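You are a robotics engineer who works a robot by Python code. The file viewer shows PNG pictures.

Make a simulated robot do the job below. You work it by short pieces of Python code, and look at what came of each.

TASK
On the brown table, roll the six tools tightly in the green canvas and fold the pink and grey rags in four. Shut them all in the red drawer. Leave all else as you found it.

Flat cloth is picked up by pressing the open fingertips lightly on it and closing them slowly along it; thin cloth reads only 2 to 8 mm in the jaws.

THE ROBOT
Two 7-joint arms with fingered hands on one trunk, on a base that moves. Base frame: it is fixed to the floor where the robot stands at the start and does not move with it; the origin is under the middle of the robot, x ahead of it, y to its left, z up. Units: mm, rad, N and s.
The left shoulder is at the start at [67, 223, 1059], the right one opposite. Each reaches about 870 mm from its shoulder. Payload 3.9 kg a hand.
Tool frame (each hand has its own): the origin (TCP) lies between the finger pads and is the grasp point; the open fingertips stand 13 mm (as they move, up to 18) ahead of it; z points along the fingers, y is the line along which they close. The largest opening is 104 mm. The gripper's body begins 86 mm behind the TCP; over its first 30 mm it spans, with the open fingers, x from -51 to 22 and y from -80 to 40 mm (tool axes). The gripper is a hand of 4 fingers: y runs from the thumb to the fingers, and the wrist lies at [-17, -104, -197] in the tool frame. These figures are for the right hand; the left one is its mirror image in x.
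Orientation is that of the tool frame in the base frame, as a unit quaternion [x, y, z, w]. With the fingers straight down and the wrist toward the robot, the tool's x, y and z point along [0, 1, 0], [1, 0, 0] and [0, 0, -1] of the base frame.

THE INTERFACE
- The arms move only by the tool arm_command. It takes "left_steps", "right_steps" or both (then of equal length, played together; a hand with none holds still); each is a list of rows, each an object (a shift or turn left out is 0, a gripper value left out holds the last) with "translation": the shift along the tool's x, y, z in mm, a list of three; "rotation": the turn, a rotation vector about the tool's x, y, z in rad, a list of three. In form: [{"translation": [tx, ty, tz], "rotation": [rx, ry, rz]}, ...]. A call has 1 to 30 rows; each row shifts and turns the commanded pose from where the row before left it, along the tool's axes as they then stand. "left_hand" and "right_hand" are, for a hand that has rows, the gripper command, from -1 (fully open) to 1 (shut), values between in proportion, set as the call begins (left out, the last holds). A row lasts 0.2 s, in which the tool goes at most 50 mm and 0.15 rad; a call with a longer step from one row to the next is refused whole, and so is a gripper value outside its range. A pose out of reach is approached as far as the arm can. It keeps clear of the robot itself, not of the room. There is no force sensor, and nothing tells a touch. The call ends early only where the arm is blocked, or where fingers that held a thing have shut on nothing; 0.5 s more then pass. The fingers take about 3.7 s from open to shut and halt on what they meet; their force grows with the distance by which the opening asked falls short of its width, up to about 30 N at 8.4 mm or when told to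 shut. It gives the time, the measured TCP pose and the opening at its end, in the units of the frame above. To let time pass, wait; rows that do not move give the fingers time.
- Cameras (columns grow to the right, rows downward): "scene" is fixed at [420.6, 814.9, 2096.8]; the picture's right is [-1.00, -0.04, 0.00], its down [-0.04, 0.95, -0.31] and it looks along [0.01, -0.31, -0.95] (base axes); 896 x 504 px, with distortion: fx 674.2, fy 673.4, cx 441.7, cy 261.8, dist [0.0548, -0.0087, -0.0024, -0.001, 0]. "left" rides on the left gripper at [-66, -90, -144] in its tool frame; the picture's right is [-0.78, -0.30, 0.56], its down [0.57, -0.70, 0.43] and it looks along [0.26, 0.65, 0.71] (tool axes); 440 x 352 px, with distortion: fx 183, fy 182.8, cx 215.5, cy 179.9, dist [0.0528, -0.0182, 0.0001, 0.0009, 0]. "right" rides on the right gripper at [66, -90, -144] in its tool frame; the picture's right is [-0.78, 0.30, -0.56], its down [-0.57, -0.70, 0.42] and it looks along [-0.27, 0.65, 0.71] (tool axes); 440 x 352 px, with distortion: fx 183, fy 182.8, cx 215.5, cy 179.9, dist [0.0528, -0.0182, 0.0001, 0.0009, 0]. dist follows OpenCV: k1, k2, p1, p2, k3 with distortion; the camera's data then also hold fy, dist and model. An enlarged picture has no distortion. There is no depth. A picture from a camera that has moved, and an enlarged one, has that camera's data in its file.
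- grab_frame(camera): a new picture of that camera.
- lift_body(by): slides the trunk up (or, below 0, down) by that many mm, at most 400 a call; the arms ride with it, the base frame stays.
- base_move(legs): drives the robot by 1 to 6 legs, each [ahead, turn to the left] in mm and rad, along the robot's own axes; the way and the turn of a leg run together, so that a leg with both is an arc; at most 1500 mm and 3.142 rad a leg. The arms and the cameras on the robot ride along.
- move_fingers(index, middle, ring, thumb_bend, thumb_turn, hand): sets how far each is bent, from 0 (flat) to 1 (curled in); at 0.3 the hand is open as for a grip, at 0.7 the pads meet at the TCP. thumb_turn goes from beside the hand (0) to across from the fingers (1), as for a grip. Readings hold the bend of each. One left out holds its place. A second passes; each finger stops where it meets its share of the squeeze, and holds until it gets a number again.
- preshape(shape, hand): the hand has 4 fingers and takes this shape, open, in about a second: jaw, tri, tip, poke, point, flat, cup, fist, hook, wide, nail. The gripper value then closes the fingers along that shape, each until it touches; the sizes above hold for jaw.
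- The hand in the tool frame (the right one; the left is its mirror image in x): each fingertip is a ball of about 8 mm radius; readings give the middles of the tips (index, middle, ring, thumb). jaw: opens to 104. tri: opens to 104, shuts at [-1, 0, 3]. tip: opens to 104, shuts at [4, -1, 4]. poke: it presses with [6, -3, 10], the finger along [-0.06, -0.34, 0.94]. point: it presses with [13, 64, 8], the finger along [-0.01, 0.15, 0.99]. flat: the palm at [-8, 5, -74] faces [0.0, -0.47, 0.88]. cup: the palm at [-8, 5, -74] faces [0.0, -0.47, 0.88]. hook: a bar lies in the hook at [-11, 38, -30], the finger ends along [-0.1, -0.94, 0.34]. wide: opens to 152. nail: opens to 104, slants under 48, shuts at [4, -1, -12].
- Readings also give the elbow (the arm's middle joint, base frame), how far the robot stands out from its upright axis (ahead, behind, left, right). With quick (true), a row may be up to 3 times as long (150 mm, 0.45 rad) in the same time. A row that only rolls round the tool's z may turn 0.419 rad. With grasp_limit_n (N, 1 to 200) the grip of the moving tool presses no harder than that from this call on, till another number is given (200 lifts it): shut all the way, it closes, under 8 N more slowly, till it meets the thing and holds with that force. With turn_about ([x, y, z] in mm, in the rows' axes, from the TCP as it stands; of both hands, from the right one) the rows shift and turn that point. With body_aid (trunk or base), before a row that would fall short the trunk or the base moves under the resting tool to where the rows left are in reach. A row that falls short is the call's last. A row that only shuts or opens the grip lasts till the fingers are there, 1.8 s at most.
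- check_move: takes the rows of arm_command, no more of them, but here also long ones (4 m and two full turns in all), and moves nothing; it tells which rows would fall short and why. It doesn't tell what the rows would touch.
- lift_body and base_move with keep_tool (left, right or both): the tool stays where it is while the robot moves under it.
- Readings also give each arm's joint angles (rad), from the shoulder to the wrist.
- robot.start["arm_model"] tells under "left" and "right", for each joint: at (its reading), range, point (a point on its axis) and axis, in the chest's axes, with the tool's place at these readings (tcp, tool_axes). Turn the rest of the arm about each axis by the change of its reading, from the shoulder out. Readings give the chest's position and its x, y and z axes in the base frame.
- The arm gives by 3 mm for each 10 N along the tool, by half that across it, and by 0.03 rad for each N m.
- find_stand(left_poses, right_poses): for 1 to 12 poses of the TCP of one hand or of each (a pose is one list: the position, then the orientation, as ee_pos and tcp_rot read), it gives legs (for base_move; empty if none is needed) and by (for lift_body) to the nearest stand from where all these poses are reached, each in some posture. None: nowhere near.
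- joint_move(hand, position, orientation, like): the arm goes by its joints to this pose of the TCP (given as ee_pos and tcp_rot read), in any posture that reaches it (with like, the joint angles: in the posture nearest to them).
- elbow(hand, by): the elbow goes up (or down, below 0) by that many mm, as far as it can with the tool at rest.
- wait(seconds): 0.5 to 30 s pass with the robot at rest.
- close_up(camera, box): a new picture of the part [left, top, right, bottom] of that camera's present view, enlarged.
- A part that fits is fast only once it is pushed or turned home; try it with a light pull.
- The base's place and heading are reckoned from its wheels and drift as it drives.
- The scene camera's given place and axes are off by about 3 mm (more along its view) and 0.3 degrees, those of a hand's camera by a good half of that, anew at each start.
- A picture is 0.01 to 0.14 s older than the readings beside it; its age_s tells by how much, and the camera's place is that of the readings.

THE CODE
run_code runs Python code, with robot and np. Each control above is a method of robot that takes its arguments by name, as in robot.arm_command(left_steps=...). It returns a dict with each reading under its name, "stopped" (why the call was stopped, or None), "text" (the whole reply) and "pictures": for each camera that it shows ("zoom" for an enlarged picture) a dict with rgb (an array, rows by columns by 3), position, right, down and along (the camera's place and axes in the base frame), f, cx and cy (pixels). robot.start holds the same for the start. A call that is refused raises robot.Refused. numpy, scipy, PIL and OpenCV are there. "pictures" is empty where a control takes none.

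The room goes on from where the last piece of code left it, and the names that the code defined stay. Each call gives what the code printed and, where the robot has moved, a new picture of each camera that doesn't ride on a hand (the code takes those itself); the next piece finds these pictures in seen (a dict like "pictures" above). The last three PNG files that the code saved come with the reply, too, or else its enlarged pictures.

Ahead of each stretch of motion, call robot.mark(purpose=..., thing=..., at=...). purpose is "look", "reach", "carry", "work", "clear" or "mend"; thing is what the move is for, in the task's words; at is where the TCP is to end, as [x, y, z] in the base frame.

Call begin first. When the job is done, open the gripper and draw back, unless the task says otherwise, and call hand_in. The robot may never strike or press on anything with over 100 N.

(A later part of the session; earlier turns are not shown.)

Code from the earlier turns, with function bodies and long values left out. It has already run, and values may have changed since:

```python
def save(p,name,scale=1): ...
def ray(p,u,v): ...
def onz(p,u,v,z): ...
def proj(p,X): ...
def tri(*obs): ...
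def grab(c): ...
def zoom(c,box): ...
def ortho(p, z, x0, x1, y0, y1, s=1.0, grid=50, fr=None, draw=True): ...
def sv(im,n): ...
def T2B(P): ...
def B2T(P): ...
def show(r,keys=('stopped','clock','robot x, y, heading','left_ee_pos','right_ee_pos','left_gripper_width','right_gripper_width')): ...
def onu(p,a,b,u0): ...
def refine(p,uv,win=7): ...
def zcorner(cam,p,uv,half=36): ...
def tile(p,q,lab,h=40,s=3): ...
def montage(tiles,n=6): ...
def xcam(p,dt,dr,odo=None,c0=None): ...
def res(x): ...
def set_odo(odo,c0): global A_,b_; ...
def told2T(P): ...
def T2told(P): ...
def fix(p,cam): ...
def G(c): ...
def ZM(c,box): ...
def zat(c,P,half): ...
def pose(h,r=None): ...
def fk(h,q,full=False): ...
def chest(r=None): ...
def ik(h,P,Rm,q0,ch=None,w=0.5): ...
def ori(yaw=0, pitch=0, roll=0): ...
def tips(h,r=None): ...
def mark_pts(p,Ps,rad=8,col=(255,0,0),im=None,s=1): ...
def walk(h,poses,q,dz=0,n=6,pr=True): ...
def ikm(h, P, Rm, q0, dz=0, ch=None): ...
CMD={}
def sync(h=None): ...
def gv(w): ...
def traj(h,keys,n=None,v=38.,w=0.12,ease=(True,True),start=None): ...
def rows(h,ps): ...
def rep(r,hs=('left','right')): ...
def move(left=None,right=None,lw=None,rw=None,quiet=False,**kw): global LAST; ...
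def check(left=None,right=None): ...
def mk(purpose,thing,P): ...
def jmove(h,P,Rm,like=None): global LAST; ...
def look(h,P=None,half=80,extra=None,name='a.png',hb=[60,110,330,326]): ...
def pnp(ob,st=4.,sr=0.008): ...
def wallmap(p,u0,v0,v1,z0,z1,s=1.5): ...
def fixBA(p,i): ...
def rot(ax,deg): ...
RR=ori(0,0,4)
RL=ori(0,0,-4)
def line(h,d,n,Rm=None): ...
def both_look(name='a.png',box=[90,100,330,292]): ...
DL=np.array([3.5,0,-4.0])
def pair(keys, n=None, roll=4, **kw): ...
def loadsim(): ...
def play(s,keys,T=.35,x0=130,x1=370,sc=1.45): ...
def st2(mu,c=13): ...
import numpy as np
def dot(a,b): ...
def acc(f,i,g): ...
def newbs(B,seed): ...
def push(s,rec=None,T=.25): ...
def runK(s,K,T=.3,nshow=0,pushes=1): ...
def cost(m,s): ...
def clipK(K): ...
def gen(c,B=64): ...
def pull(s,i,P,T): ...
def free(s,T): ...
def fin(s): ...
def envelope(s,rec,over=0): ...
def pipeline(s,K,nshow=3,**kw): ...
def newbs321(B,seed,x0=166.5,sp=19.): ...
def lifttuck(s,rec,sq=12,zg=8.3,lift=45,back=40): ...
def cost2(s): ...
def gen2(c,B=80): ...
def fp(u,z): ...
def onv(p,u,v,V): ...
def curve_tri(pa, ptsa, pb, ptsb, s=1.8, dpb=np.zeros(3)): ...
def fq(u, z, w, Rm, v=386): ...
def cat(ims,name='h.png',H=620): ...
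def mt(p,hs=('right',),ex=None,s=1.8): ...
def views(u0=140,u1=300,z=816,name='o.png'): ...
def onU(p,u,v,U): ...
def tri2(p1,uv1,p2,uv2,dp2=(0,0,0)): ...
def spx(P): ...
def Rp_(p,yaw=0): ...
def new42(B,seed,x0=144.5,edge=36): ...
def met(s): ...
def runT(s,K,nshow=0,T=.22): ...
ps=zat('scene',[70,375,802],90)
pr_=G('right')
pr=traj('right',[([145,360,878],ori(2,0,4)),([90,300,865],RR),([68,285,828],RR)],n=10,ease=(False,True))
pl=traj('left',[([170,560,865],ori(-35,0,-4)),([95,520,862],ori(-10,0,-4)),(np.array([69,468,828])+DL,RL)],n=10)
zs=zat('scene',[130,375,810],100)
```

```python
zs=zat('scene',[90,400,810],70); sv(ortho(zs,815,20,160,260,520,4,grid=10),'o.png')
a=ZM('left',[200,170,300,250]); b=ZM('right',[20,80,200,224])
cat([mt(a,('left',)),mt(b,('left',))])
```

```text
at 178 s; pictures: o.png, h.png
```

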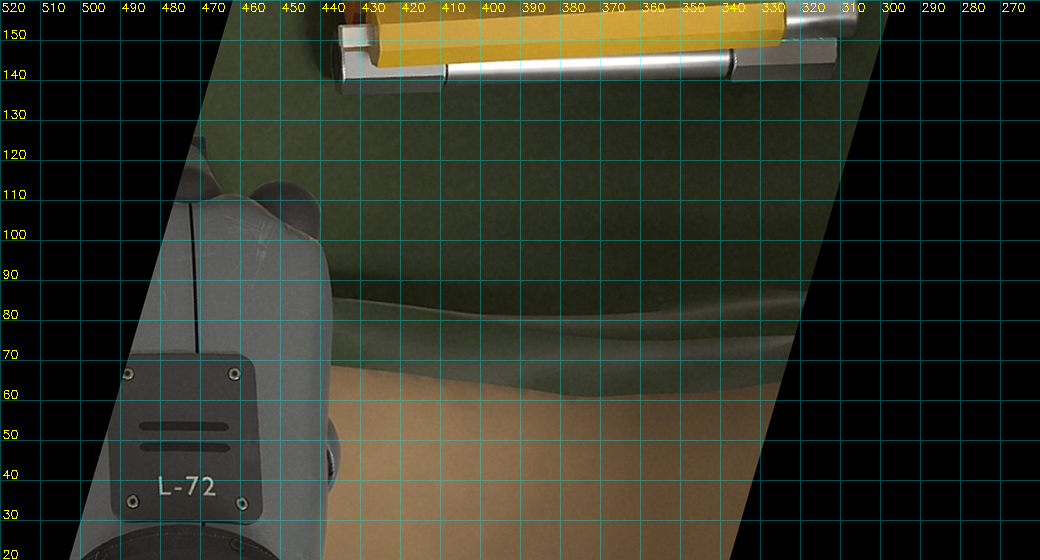

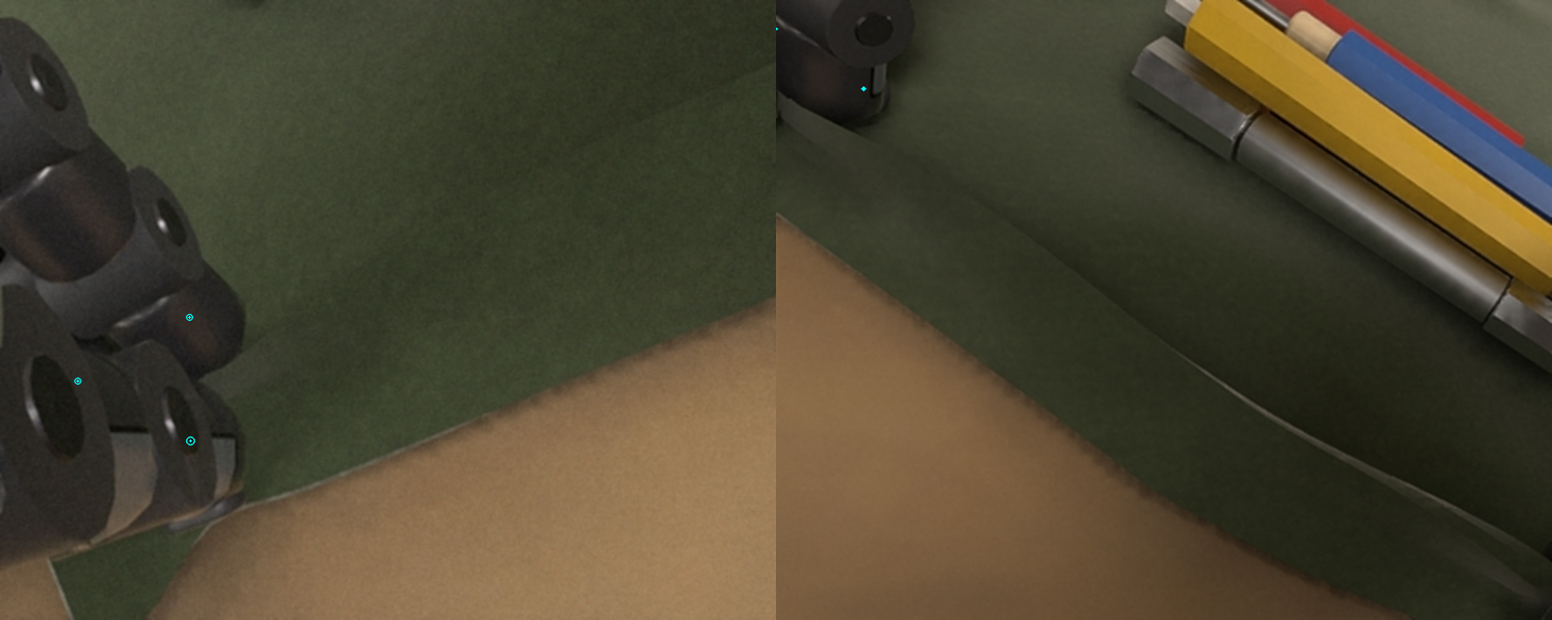

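```python
mk('work','green canvas',[178,285,850])
pl,pr=pair([(86,822,0,468,285),(101,846,4,468,285),(126,864,12,468,285)],v=18,ease=(True,False))
r=move(left=pl,right=pr)
for h in('left','right'): t=tips(h);print(np.linalg.norm(t[:3]-t[3],axis=1))
b,a=both_look('h.png',[70,100,310,292])
```

```text
t 180.0 stopped None
  left [131.5 468.3 859.7] err [ 2.   0.3 -0.3] [-0.1  0.3 -0. ] w 0.0 q [ 0.21  0.41 -0.65  2.1   0.19 -1.64  0.87] 
    tips [[135.5, 461.3, 854.9], [134.5, 479.4, 853.6], [132.1, 497.6, 856.2], [123.1, 467.2, 856.8]]
  right [125.6 284.4 862.6] err [-0.4 -0.6 -1.4] [ 0.3 -0.1 -0.1] w 0.0 q [ 0.48  0.87 -0.93  2.2   0.51 -1.43  1.23] 
    tips [[128.0, 291.3, 858.3], [127.7, 273.5, 857.6], [125.1, 255.6, 859.9], [115.4, 284.1, 861.9]]
[13.961 16.974 31.678]
[14.888 16.784 30.149]
at 180 s; pictures: scene, h.png
```

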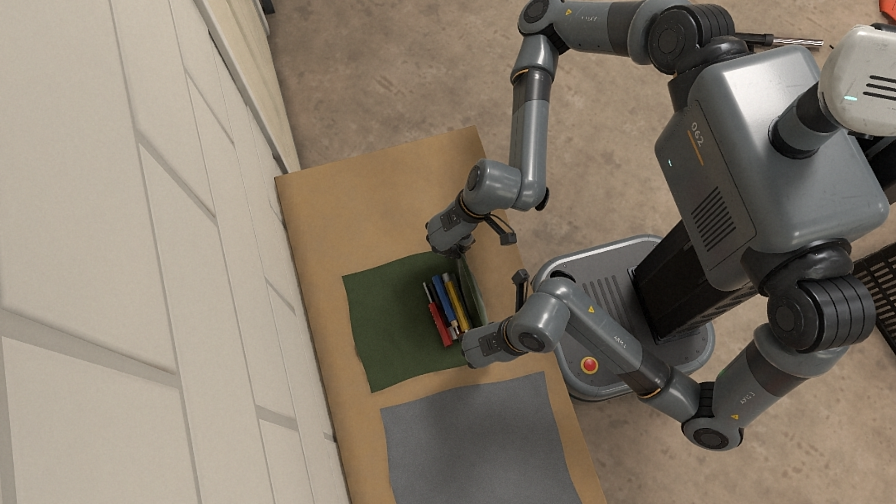

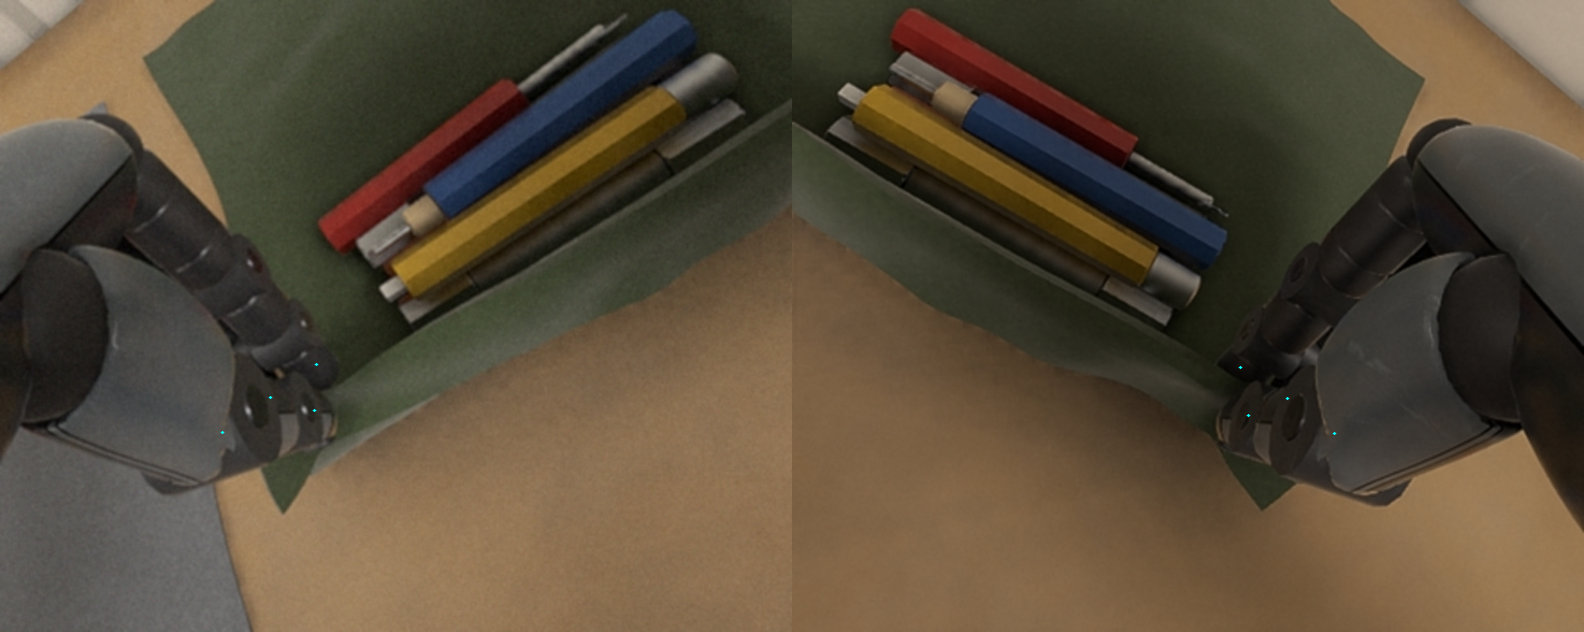

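```python
pl,pr=pair([(150,868,20,468,285),(172,859,28,468,285),(184,847,34,468,285)],v=16,ease=(True,True))
r=move(left=pl,right=pr)
for h in('left','right'): t=tips(h);print(np.linalg.norm(t[:3]-t[3],axis=1))
zs=zat('scene',[170,375,810],80); sv(ortho(zs,822,100,260,260,500,4,grid=10),'o.png')
b,a=both_look('h.png',[70,100,310,292])
```

```text
t 181.8 stopped None
  left [188.4 468.1 843.2] err [0.9 0.1 0.2] [ 0.   0.  -0.2] w 0.0 q [ 0.54  0.29 -0.52  1.6   0.55 -1.81  0.76] 
    tips [[190.4, 461.1, 837.2], [189.0, 479.3, 836.5], [187.8, 497.5, 839.8], [179.5, 467.1, 843.6]]
  right [183.2 284.6 847. ] err [-0.8 -0.4  0. ] [ 0.3 -0.1  0.1] w 0.0 q [ 0.74  0.66 -0.88  1.7   0.98 -1.57  0.98] 
    tips [[183.8, 291.5, 842.2], [183.4, 273.7, 841.6], [181.9, 255.8, 844.6], [173.6, 284.3, 850.2]]
[13.961 16.974 31.678]
[14.888 16.784 30.149]
at 182 s; pictures: scene, o.png, h.png
```

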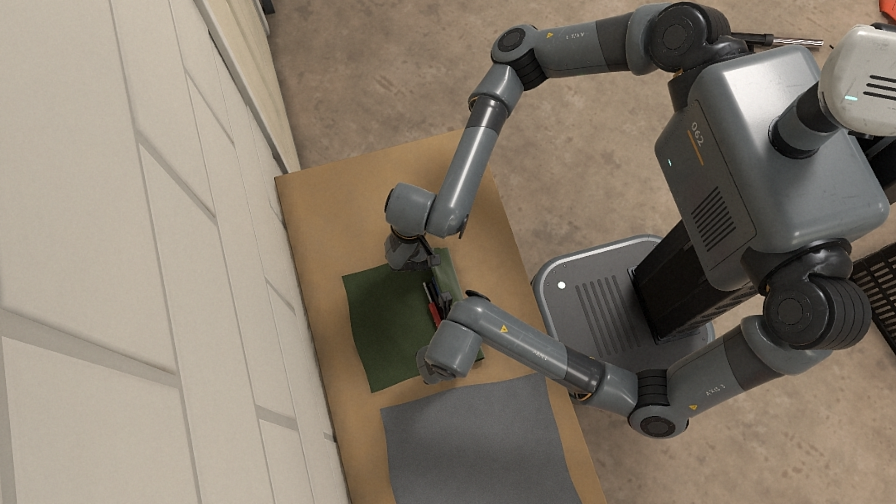

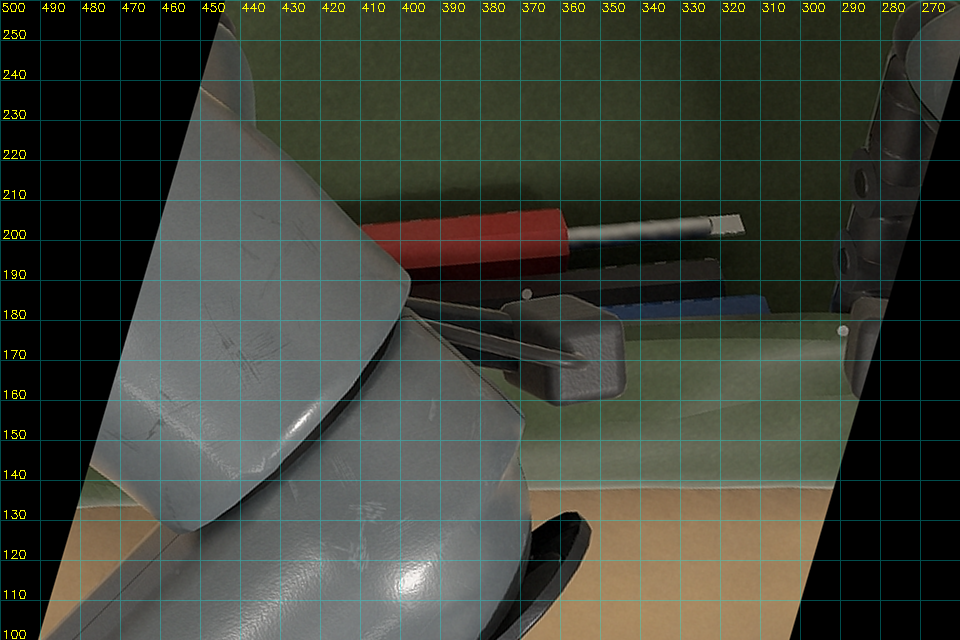

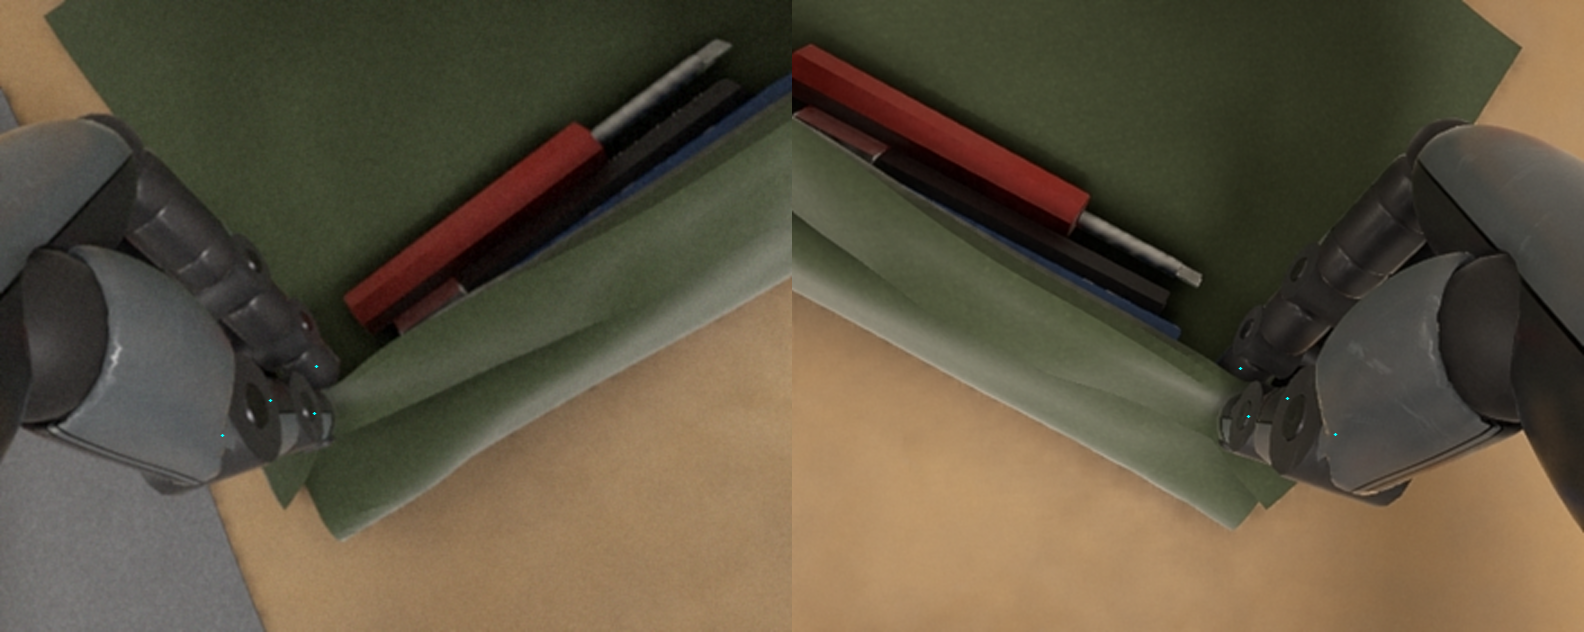

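```python
pl,pr=pair([(184,853,30,468,285)],n=8,ease=(False,False))
r=move(left=pl,right=pr,lw=50,rw=50)
b,a=both_look('h.png',[70,100,310,292])
```

```text
t 183.7 stopped None
  left [189.1 469.2 848.5] err [ 1.6  1.2 -0.5] [ 0.  0. -0.] w 49.5 q [ 0.51  0.31 -0.53  1.67  0.51 -1.78  0.78] 
    tips [[216.2, 458.5, 829.6], [215.5, 480.2, 827.4], [217.0, 500.7, 829.0], [158.6, 468.3, 862.6]]
  right [182.8 284.  851.9] err [-1.2 -1.  -1.1] [-0.  -0.5  0.1] w 48.8 q [ 0.72  0.7  -0.88  1.77  0.92 -1.54  1.01] 
    tips [[209.6, 294.5, 832.7], [208.9, 273.1, 830.7], [210.2, 251.7, 833.6], [152.3, 284.3, 866.2]]
at 184 s; pictures: scene, h.png
```

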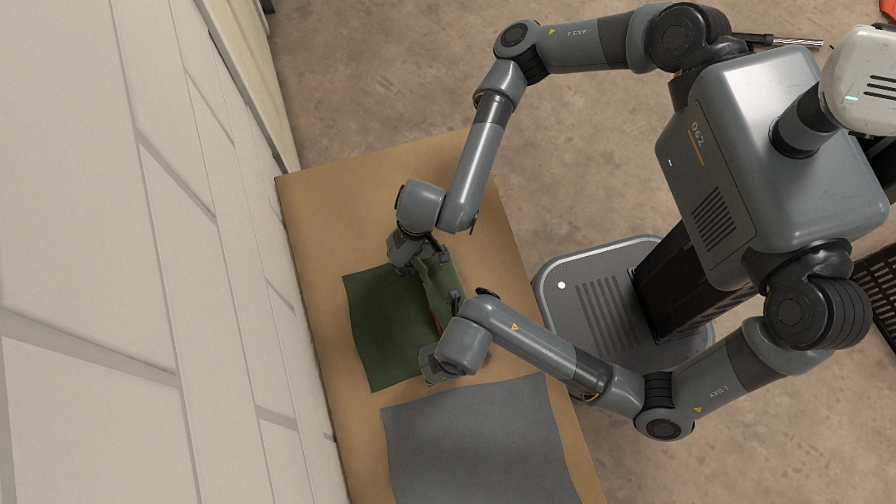

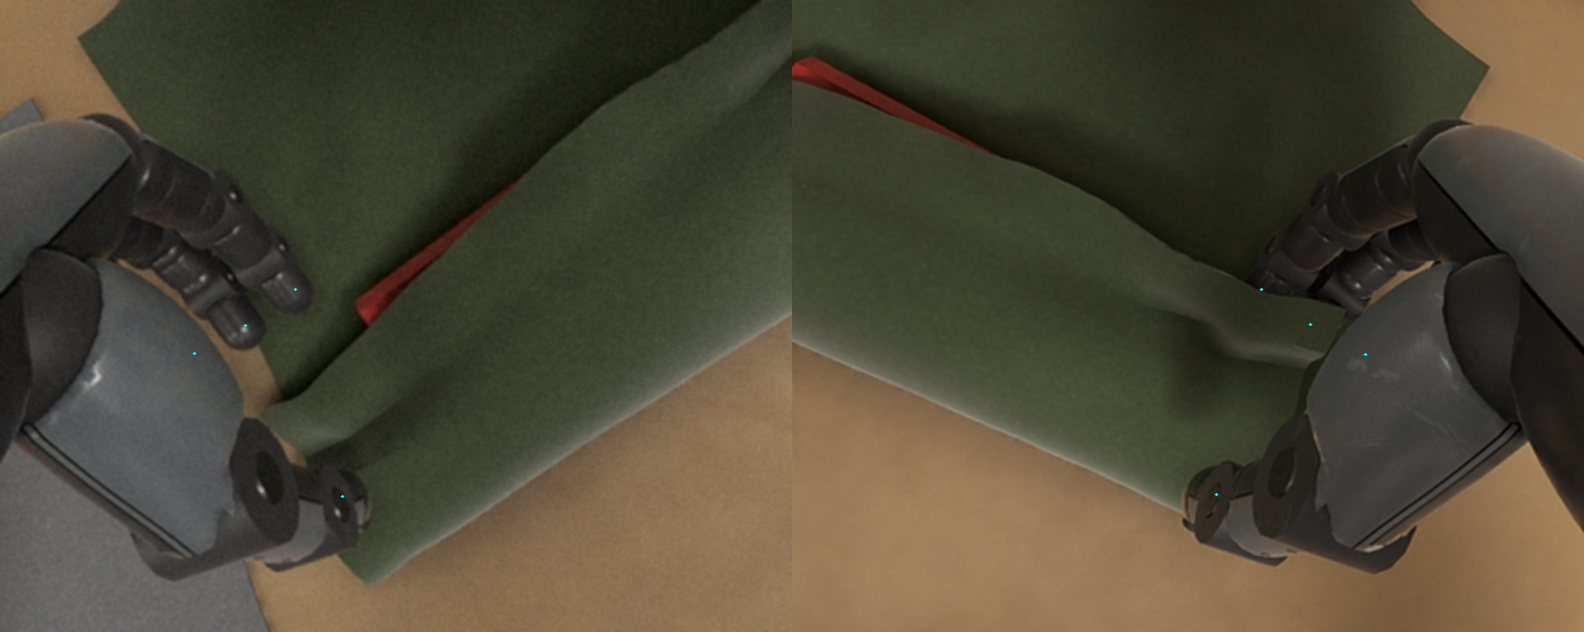

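```python
mk('reach','green canvas',[331,289,826])
pl,pr=pair([(215,858,25,467,286),(275,858,12,465,288),(320,842,3,464,289),(331,826,0,464,289)],v=30)
r=move(left=pl,right=pr,lw=33,rw=33)
zs=zat('scene',[250,375,810],100); sv(ortho(zs,808,90,400,230,520,3,grid=10),'o.png')
b,a=both_look('h.png',[0,120,290,352])
```

```text
t 185.6 stopped None
  left [335.6 465.2 821.4] err [ 1.1  1.2 -0.6] [0.2 0.2 0.1] w 33.0 q [ 0.6   0.3  -0.63  1.34  0.19 -1.12  0.8 ] 
    tips [[359.3, 455.9, 817.8], [360.3, 475.3, 816.7], [360.1, 496.0, 818.1], [310.0, 464.0, 818.7]]
  right [329.6 288.7 826.1] err [-1.4 -0.3  0.1] [ 0.1 -0.1  0.1] w 33.3 q [ 0.76  0.58 -0.98  1.43  0.45 -1.02  1.04] 
    tips [[355.1, 297.5, 822.3], [353.5, 277.8, 821.8], [354.1, 256.3, 824.1], [304.2, 289.1, 823.5]]
at 186 s; pictures: scene, o.png, h.png
```

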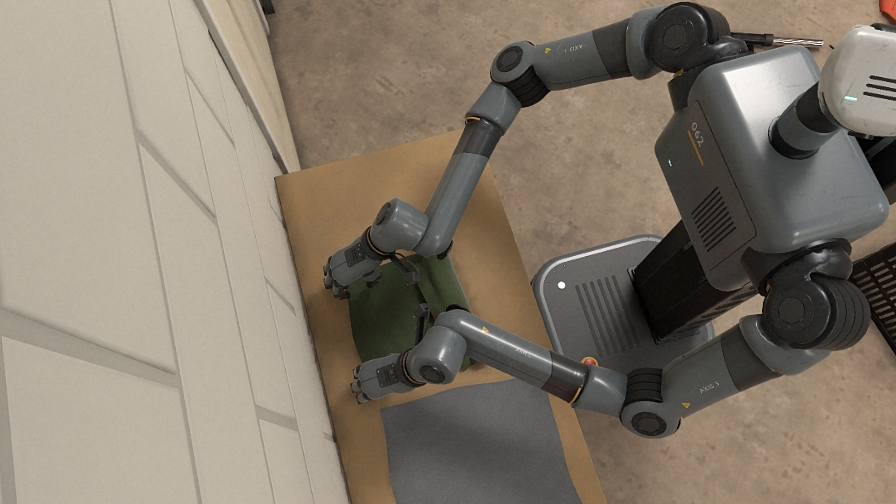

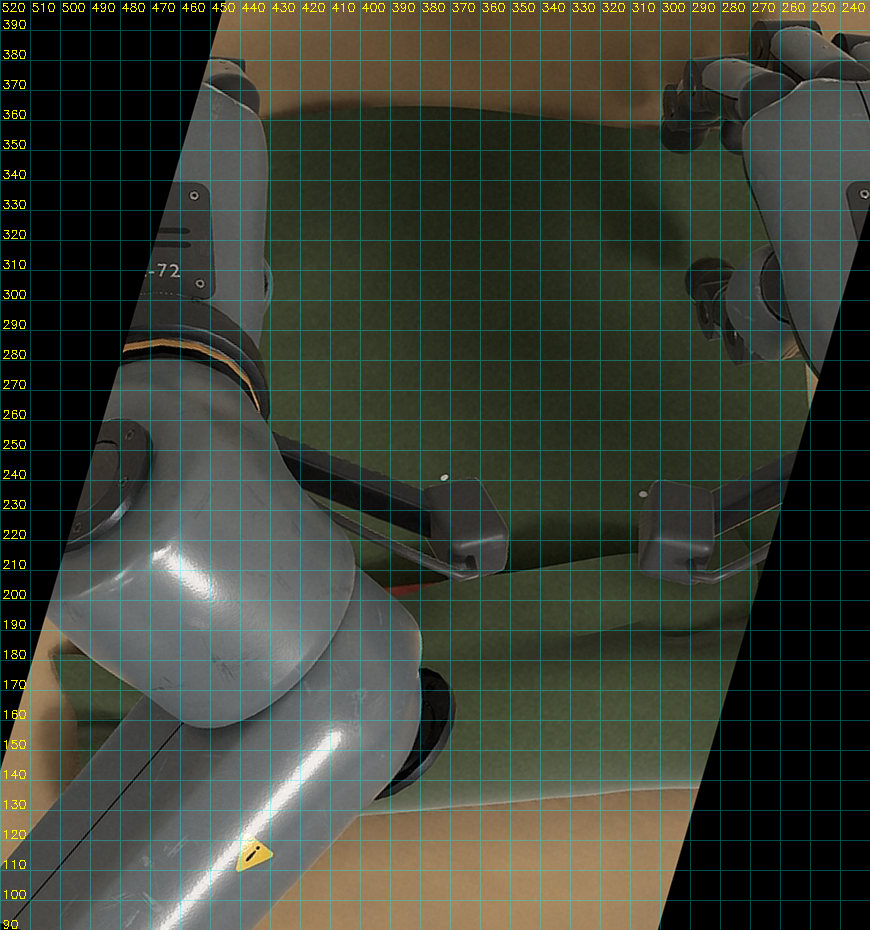

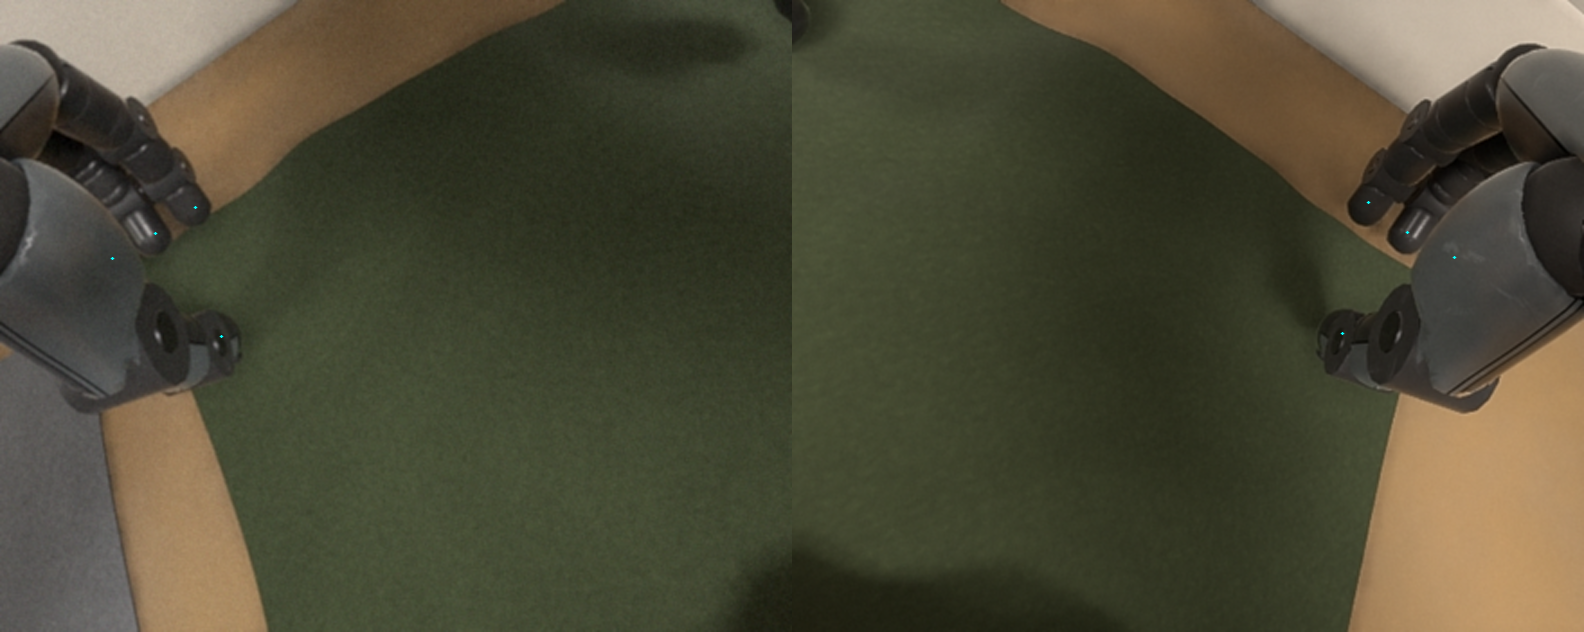

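```python
mk('mend','green canvas',[205,470,868])
pl=traj('left',[(np.array([315,467,848])+DL,rot('y',6)@RL),(np.array([255,472,872])+DL,rot('y',22)@RL),(np.array([208,476,872])+DL,rot('y',34)@RL)],v=32)
r=move(left=pl,lw=40)
zl=G('left'); zs=zat('scene',[180,400,830],90)
cat([mt(ZM('left',[150,130,430,352]),('left',)),ortho(zs,838,90,260,260,540,3,grid=10)])
```

```text
t 187.4 stopped None
  left [212.3 477.2 867.5] err [ 0.8  1.2 -0.5] [0.1 0.2 0.1] w 38.9 q [ 0.62  0.3  -0.49  1.54  0.6  -1.83  0.74] 
    tips [[233.9, 467.2, 849.2], [232.9, 487.5, 847.5], [233.5, 509.2, 848.9], [187.3, 477.2, 881.4]]
at 187 s; pictures: scene, h.png
```

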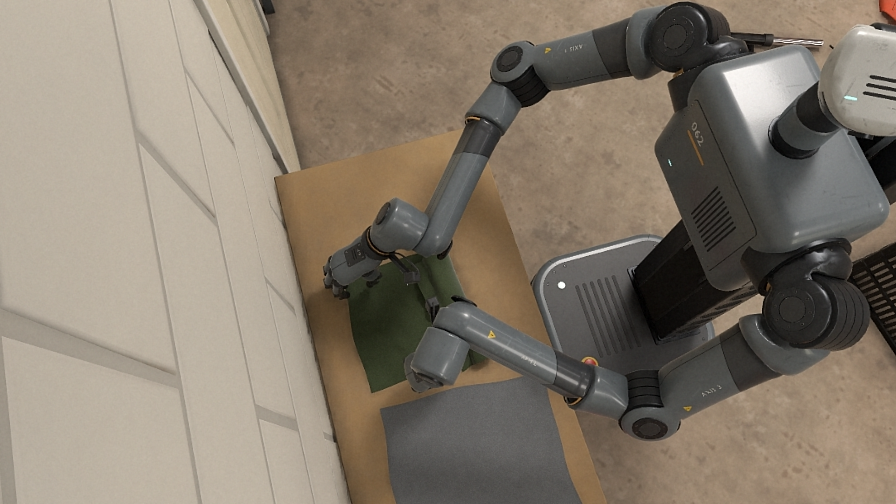

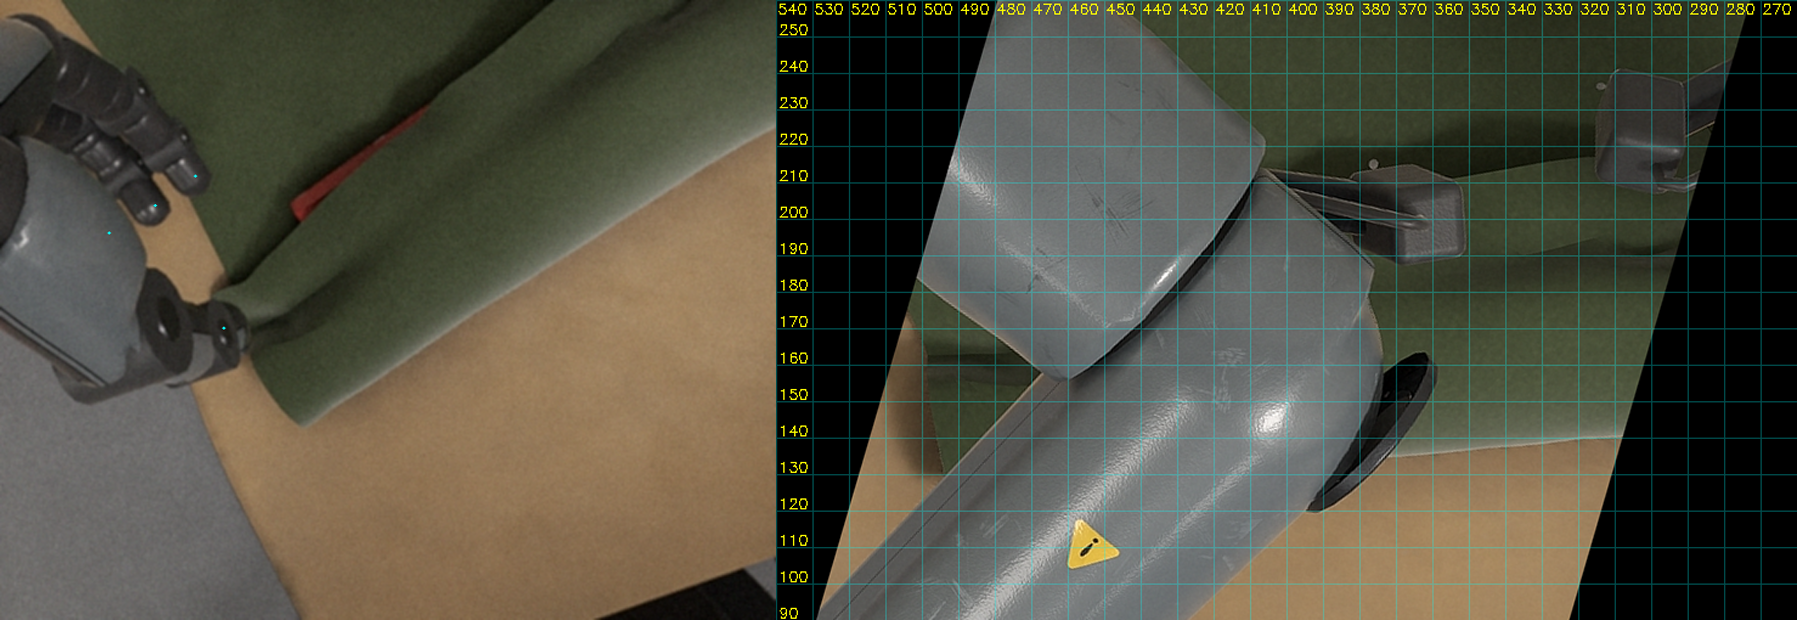

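```python
z1=ZM('left',[200,200,340,312]); save(z1,'h.png',2)
z2=zat('scene',[170,500,825],35); save(z2,'o.png')
print(z1['position'],z2['position'])
```

```text
[ 222.066  421.002 1040.2  ] [ 276.31   673.745 2096.717]
at 187 s; pictures: h.png, o.png
```

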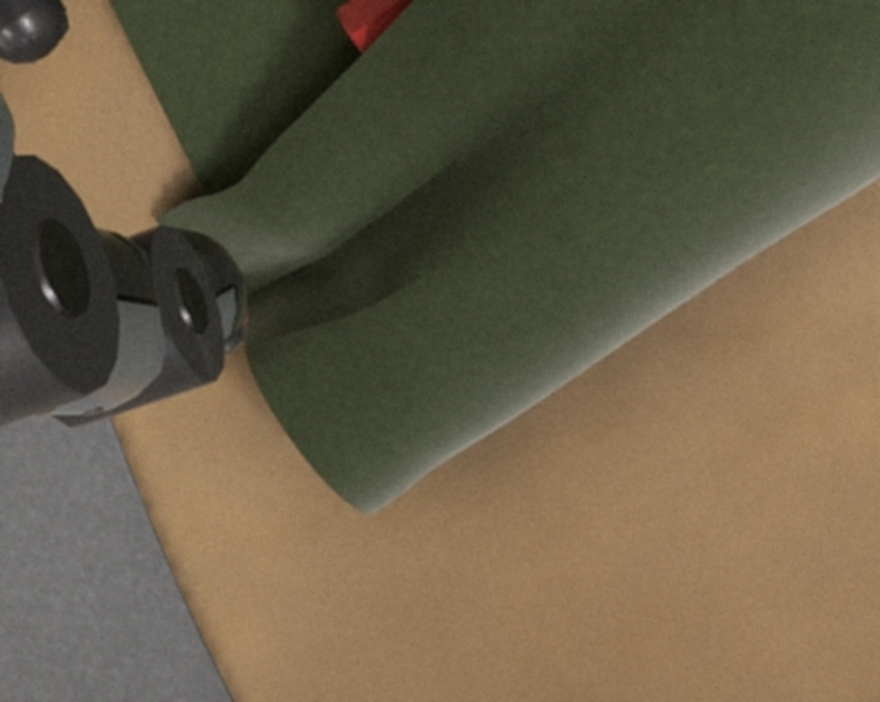

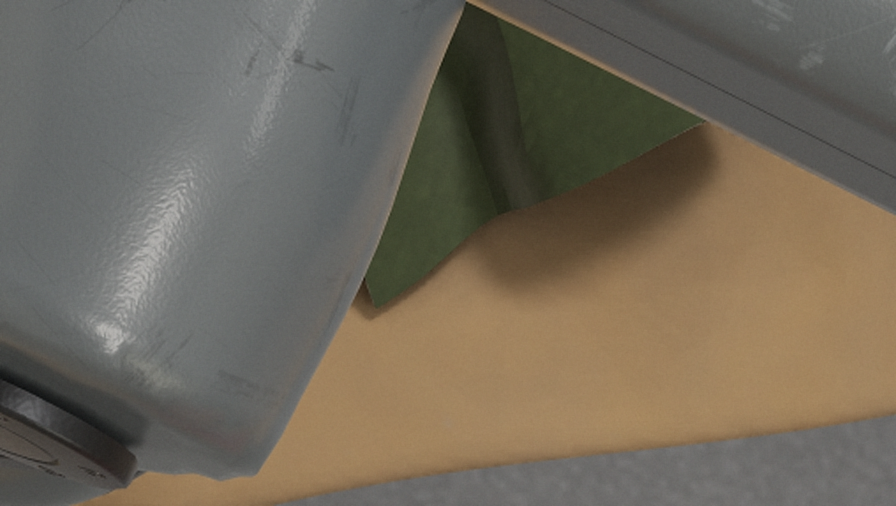

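```python
print(tri2(z2,(374,307),z1,(157/2,218/2),(-5,0,2)))
print(tri2(z2,(540,207),z1,(246/2,345/2),(-5,0,2)))
z1c=dict(z1);z1c['position']=z1['position']+[-5,0,2]
for q,zz in [((242,182),808),((242,182),815),((360,55),822),((368,514),818),((878,180),818),((338,8),815)]: print(q,zz,onz(z1c,q[0]/2,q[1]/2,zz))
zl=G('left');zl['position']=zl['position']+[-5,0,2]
sv(ortho(zl,820,90,260,260,540,3.5,grid=10),'o.png')
```

```text
(array([181.124, 501.901, 806.642]), [0.3, 0.3])
(array([153.925, 496.037, 817.82 ]), [0.4, 0.4])
(242, 182) 808 [178.853 482.088 808.   ]
(242, 182) 815 [179.995 480.262 815.   ]
(360, 55) 822 [190.362 446.645 822.   ]
(368, 514) 818 [116.233 492.538 818.   ]
(878, 180) 818 [128.545 384.547 818.   ]
(338, 8) 815 [199.159 446.151 815.   ]
at 187 s; pictures: o.png
```

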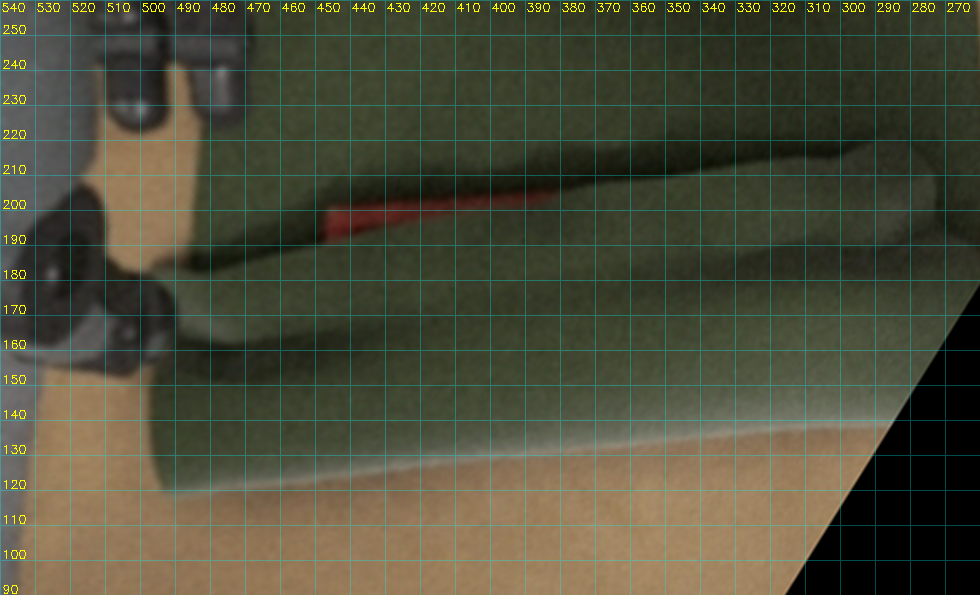

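```python
def fl(u,z,w,Rm,v): # told TCP of the left hand for its middle fingertip at true (u,z)
    d=Rm@np.array([11,w/2+8,4.]);return np.array([u+5-d[0],v,z-2.8-d[2]])
RL30=rot('y',30)@ori(0,0,-3)
pl=traj('left',[(fl(195,862,39,RL30,440),RL30),(fl(158,856,39,RL30,409),RL30),(fl(151,840,39,RL30,407),RL30)],v=26)
mk('mend','green canvas',pl[-1][0]+[19,-7,0])
r=move(left=pl)
zl=G('left');cat([mt(ZM('left',[150,130,430,352]),('left',))])
```

```text
t 189.2 stopped None
  left [135.1 407.9 854.5] err [ 0.7  0.9 -0.4] [ 0.1  0.1 -0.1] w 39.3 q [ 0.46  0.23 -0.66  1.8   0.43 -1.86  0.92] 
    tips [[157.9, 397.9, 837.6], [157.2, 418.3, 836.2], [158.1, 439.9, 838.0], [109.3, 408.1, 866.6]]
at 189 s; pictures: scene, h.png
```

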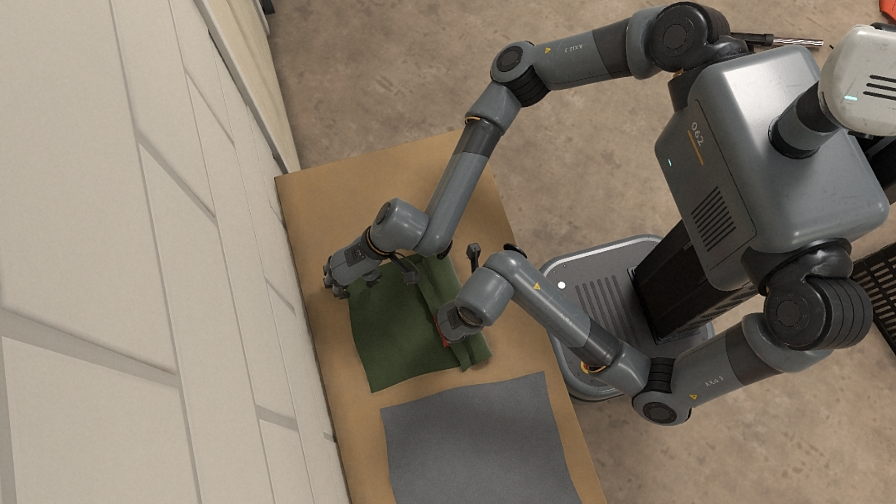

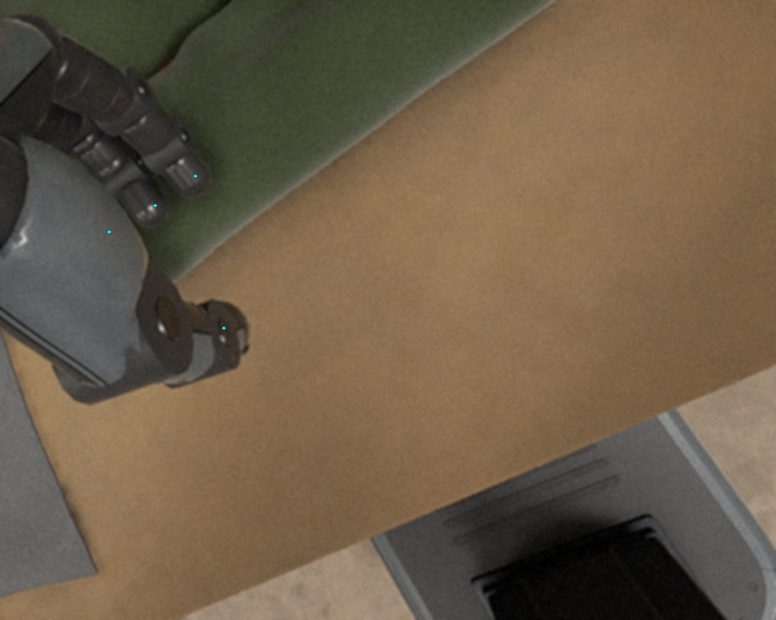

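```python
P=CMD['left'][0]
pl=traj('left',[(P+[3,-1,-1.6],RL30),(P+[20,-8,-2],RL30)],n=5)
r=move(left=pl)
zl=ZM('left',[150,60,430,284]);zs=zat('scene',[180,400,830],90)
cat([mt(zl,('left',)),ortho(zs,820,90,260,240,540,3,grid=10)])
```

```text
t 190.5 stopped None
  left [155.7 399.3 853.2] err [1.3 0.3 0.3] [ 0.1  0.1 -0.1] w 38.9 q [ 0.52  0.21 -0.65  1.7   0.44 -1.83  0.91] 
    tips [[176.9, 389.7, 836.4], [177.8, 409.7, 834.9], [178.7, 431.3, 836.7], [129.9, 399.5, 865.3]]
at 191 s; pictures: scene, h.png
```

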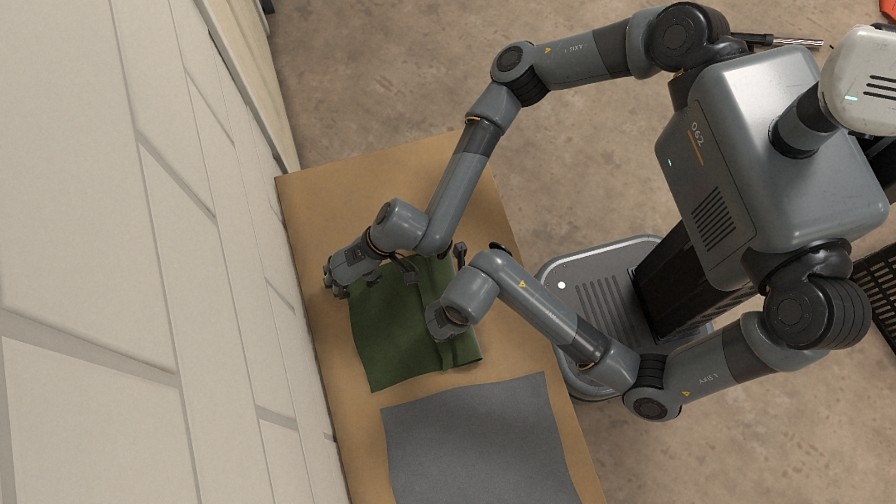

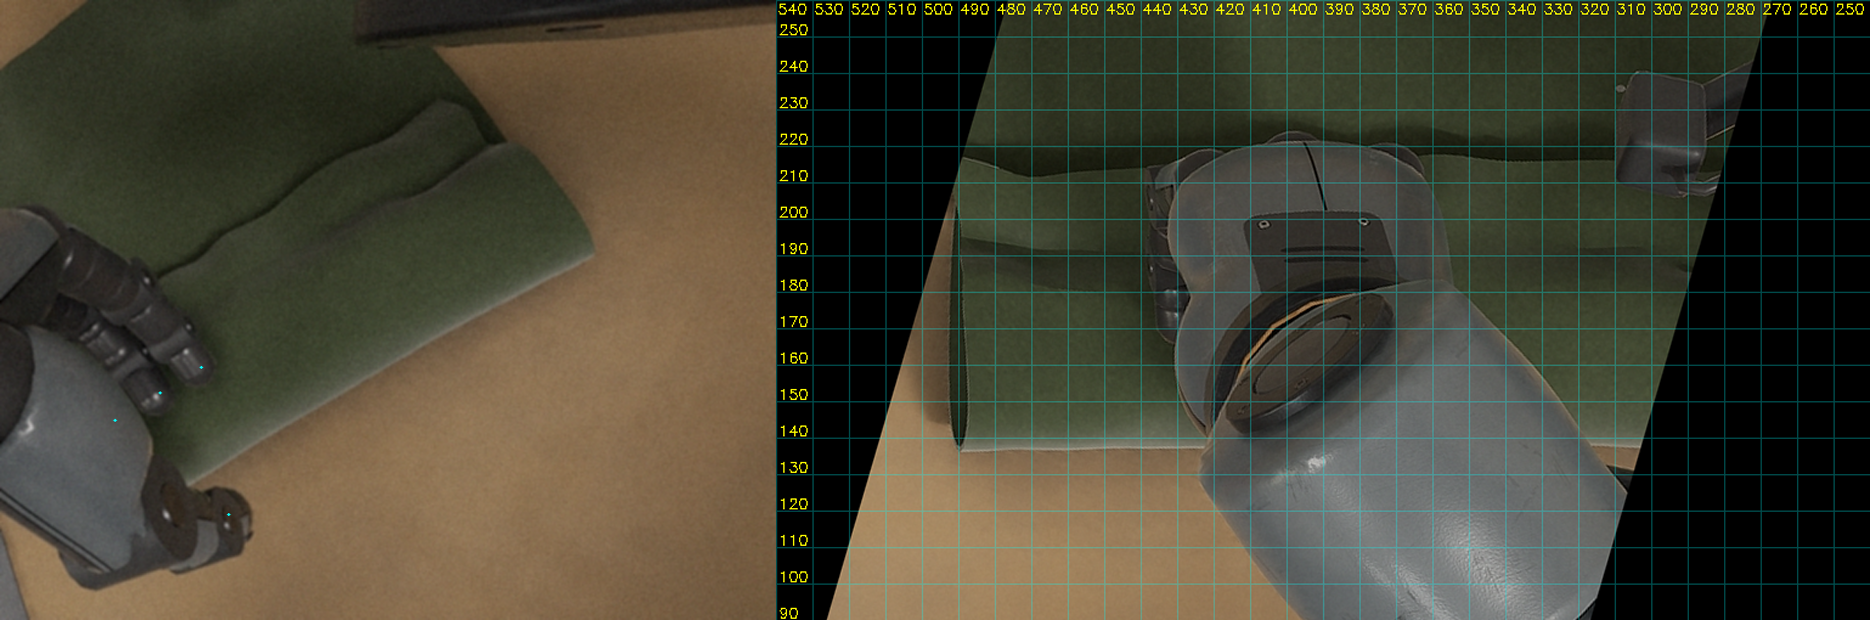

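```python
mk('reach','green canvas',[335,464,822])
P=CMD['left'][0]
pl=traj('left',[(P+[1,0,12],RL30),(np.array([215,450,872])+DL,rot('y',20)@RL),(np.array([295,466,852])+DL,rot('y',6)@RL),(np.array([332,464,826])+DL,RL)],v=34)
r=move(left=pl,lw=33)
zs=zat('scene',[250,375,810],110); sv(ortho(zs,808,90,400,230,520,3,grid=10),'o.png')
zl=G('left');zr=G('right')
cat([mt(ortho(zl,803,300,400,400,520,5,grid=10) if 0 else zl,('left',)),ortho(zl,803,300,400,400,520,5,grid=10),ortho(zr,803,300,400,240,360,5,grid=10)],H=500)
```

```text
t 192.7 stopped None
  left [336.7 465.2 822. ] err [1.2 1.2 0. ] [ 0.2  0.1 -0.2] w 32.0 q [ 0.61  0.33 -0.67  1.35  0.23 -1.11  0.82] 
    tips [[361.0, 455.6, 819.0], [360.9, 475.3, 817.5], [362.9, 496.6, 818.9], [312.3, 464.9, 818.2]]
at 193 s; pictures: scene, o.png, h.png
```

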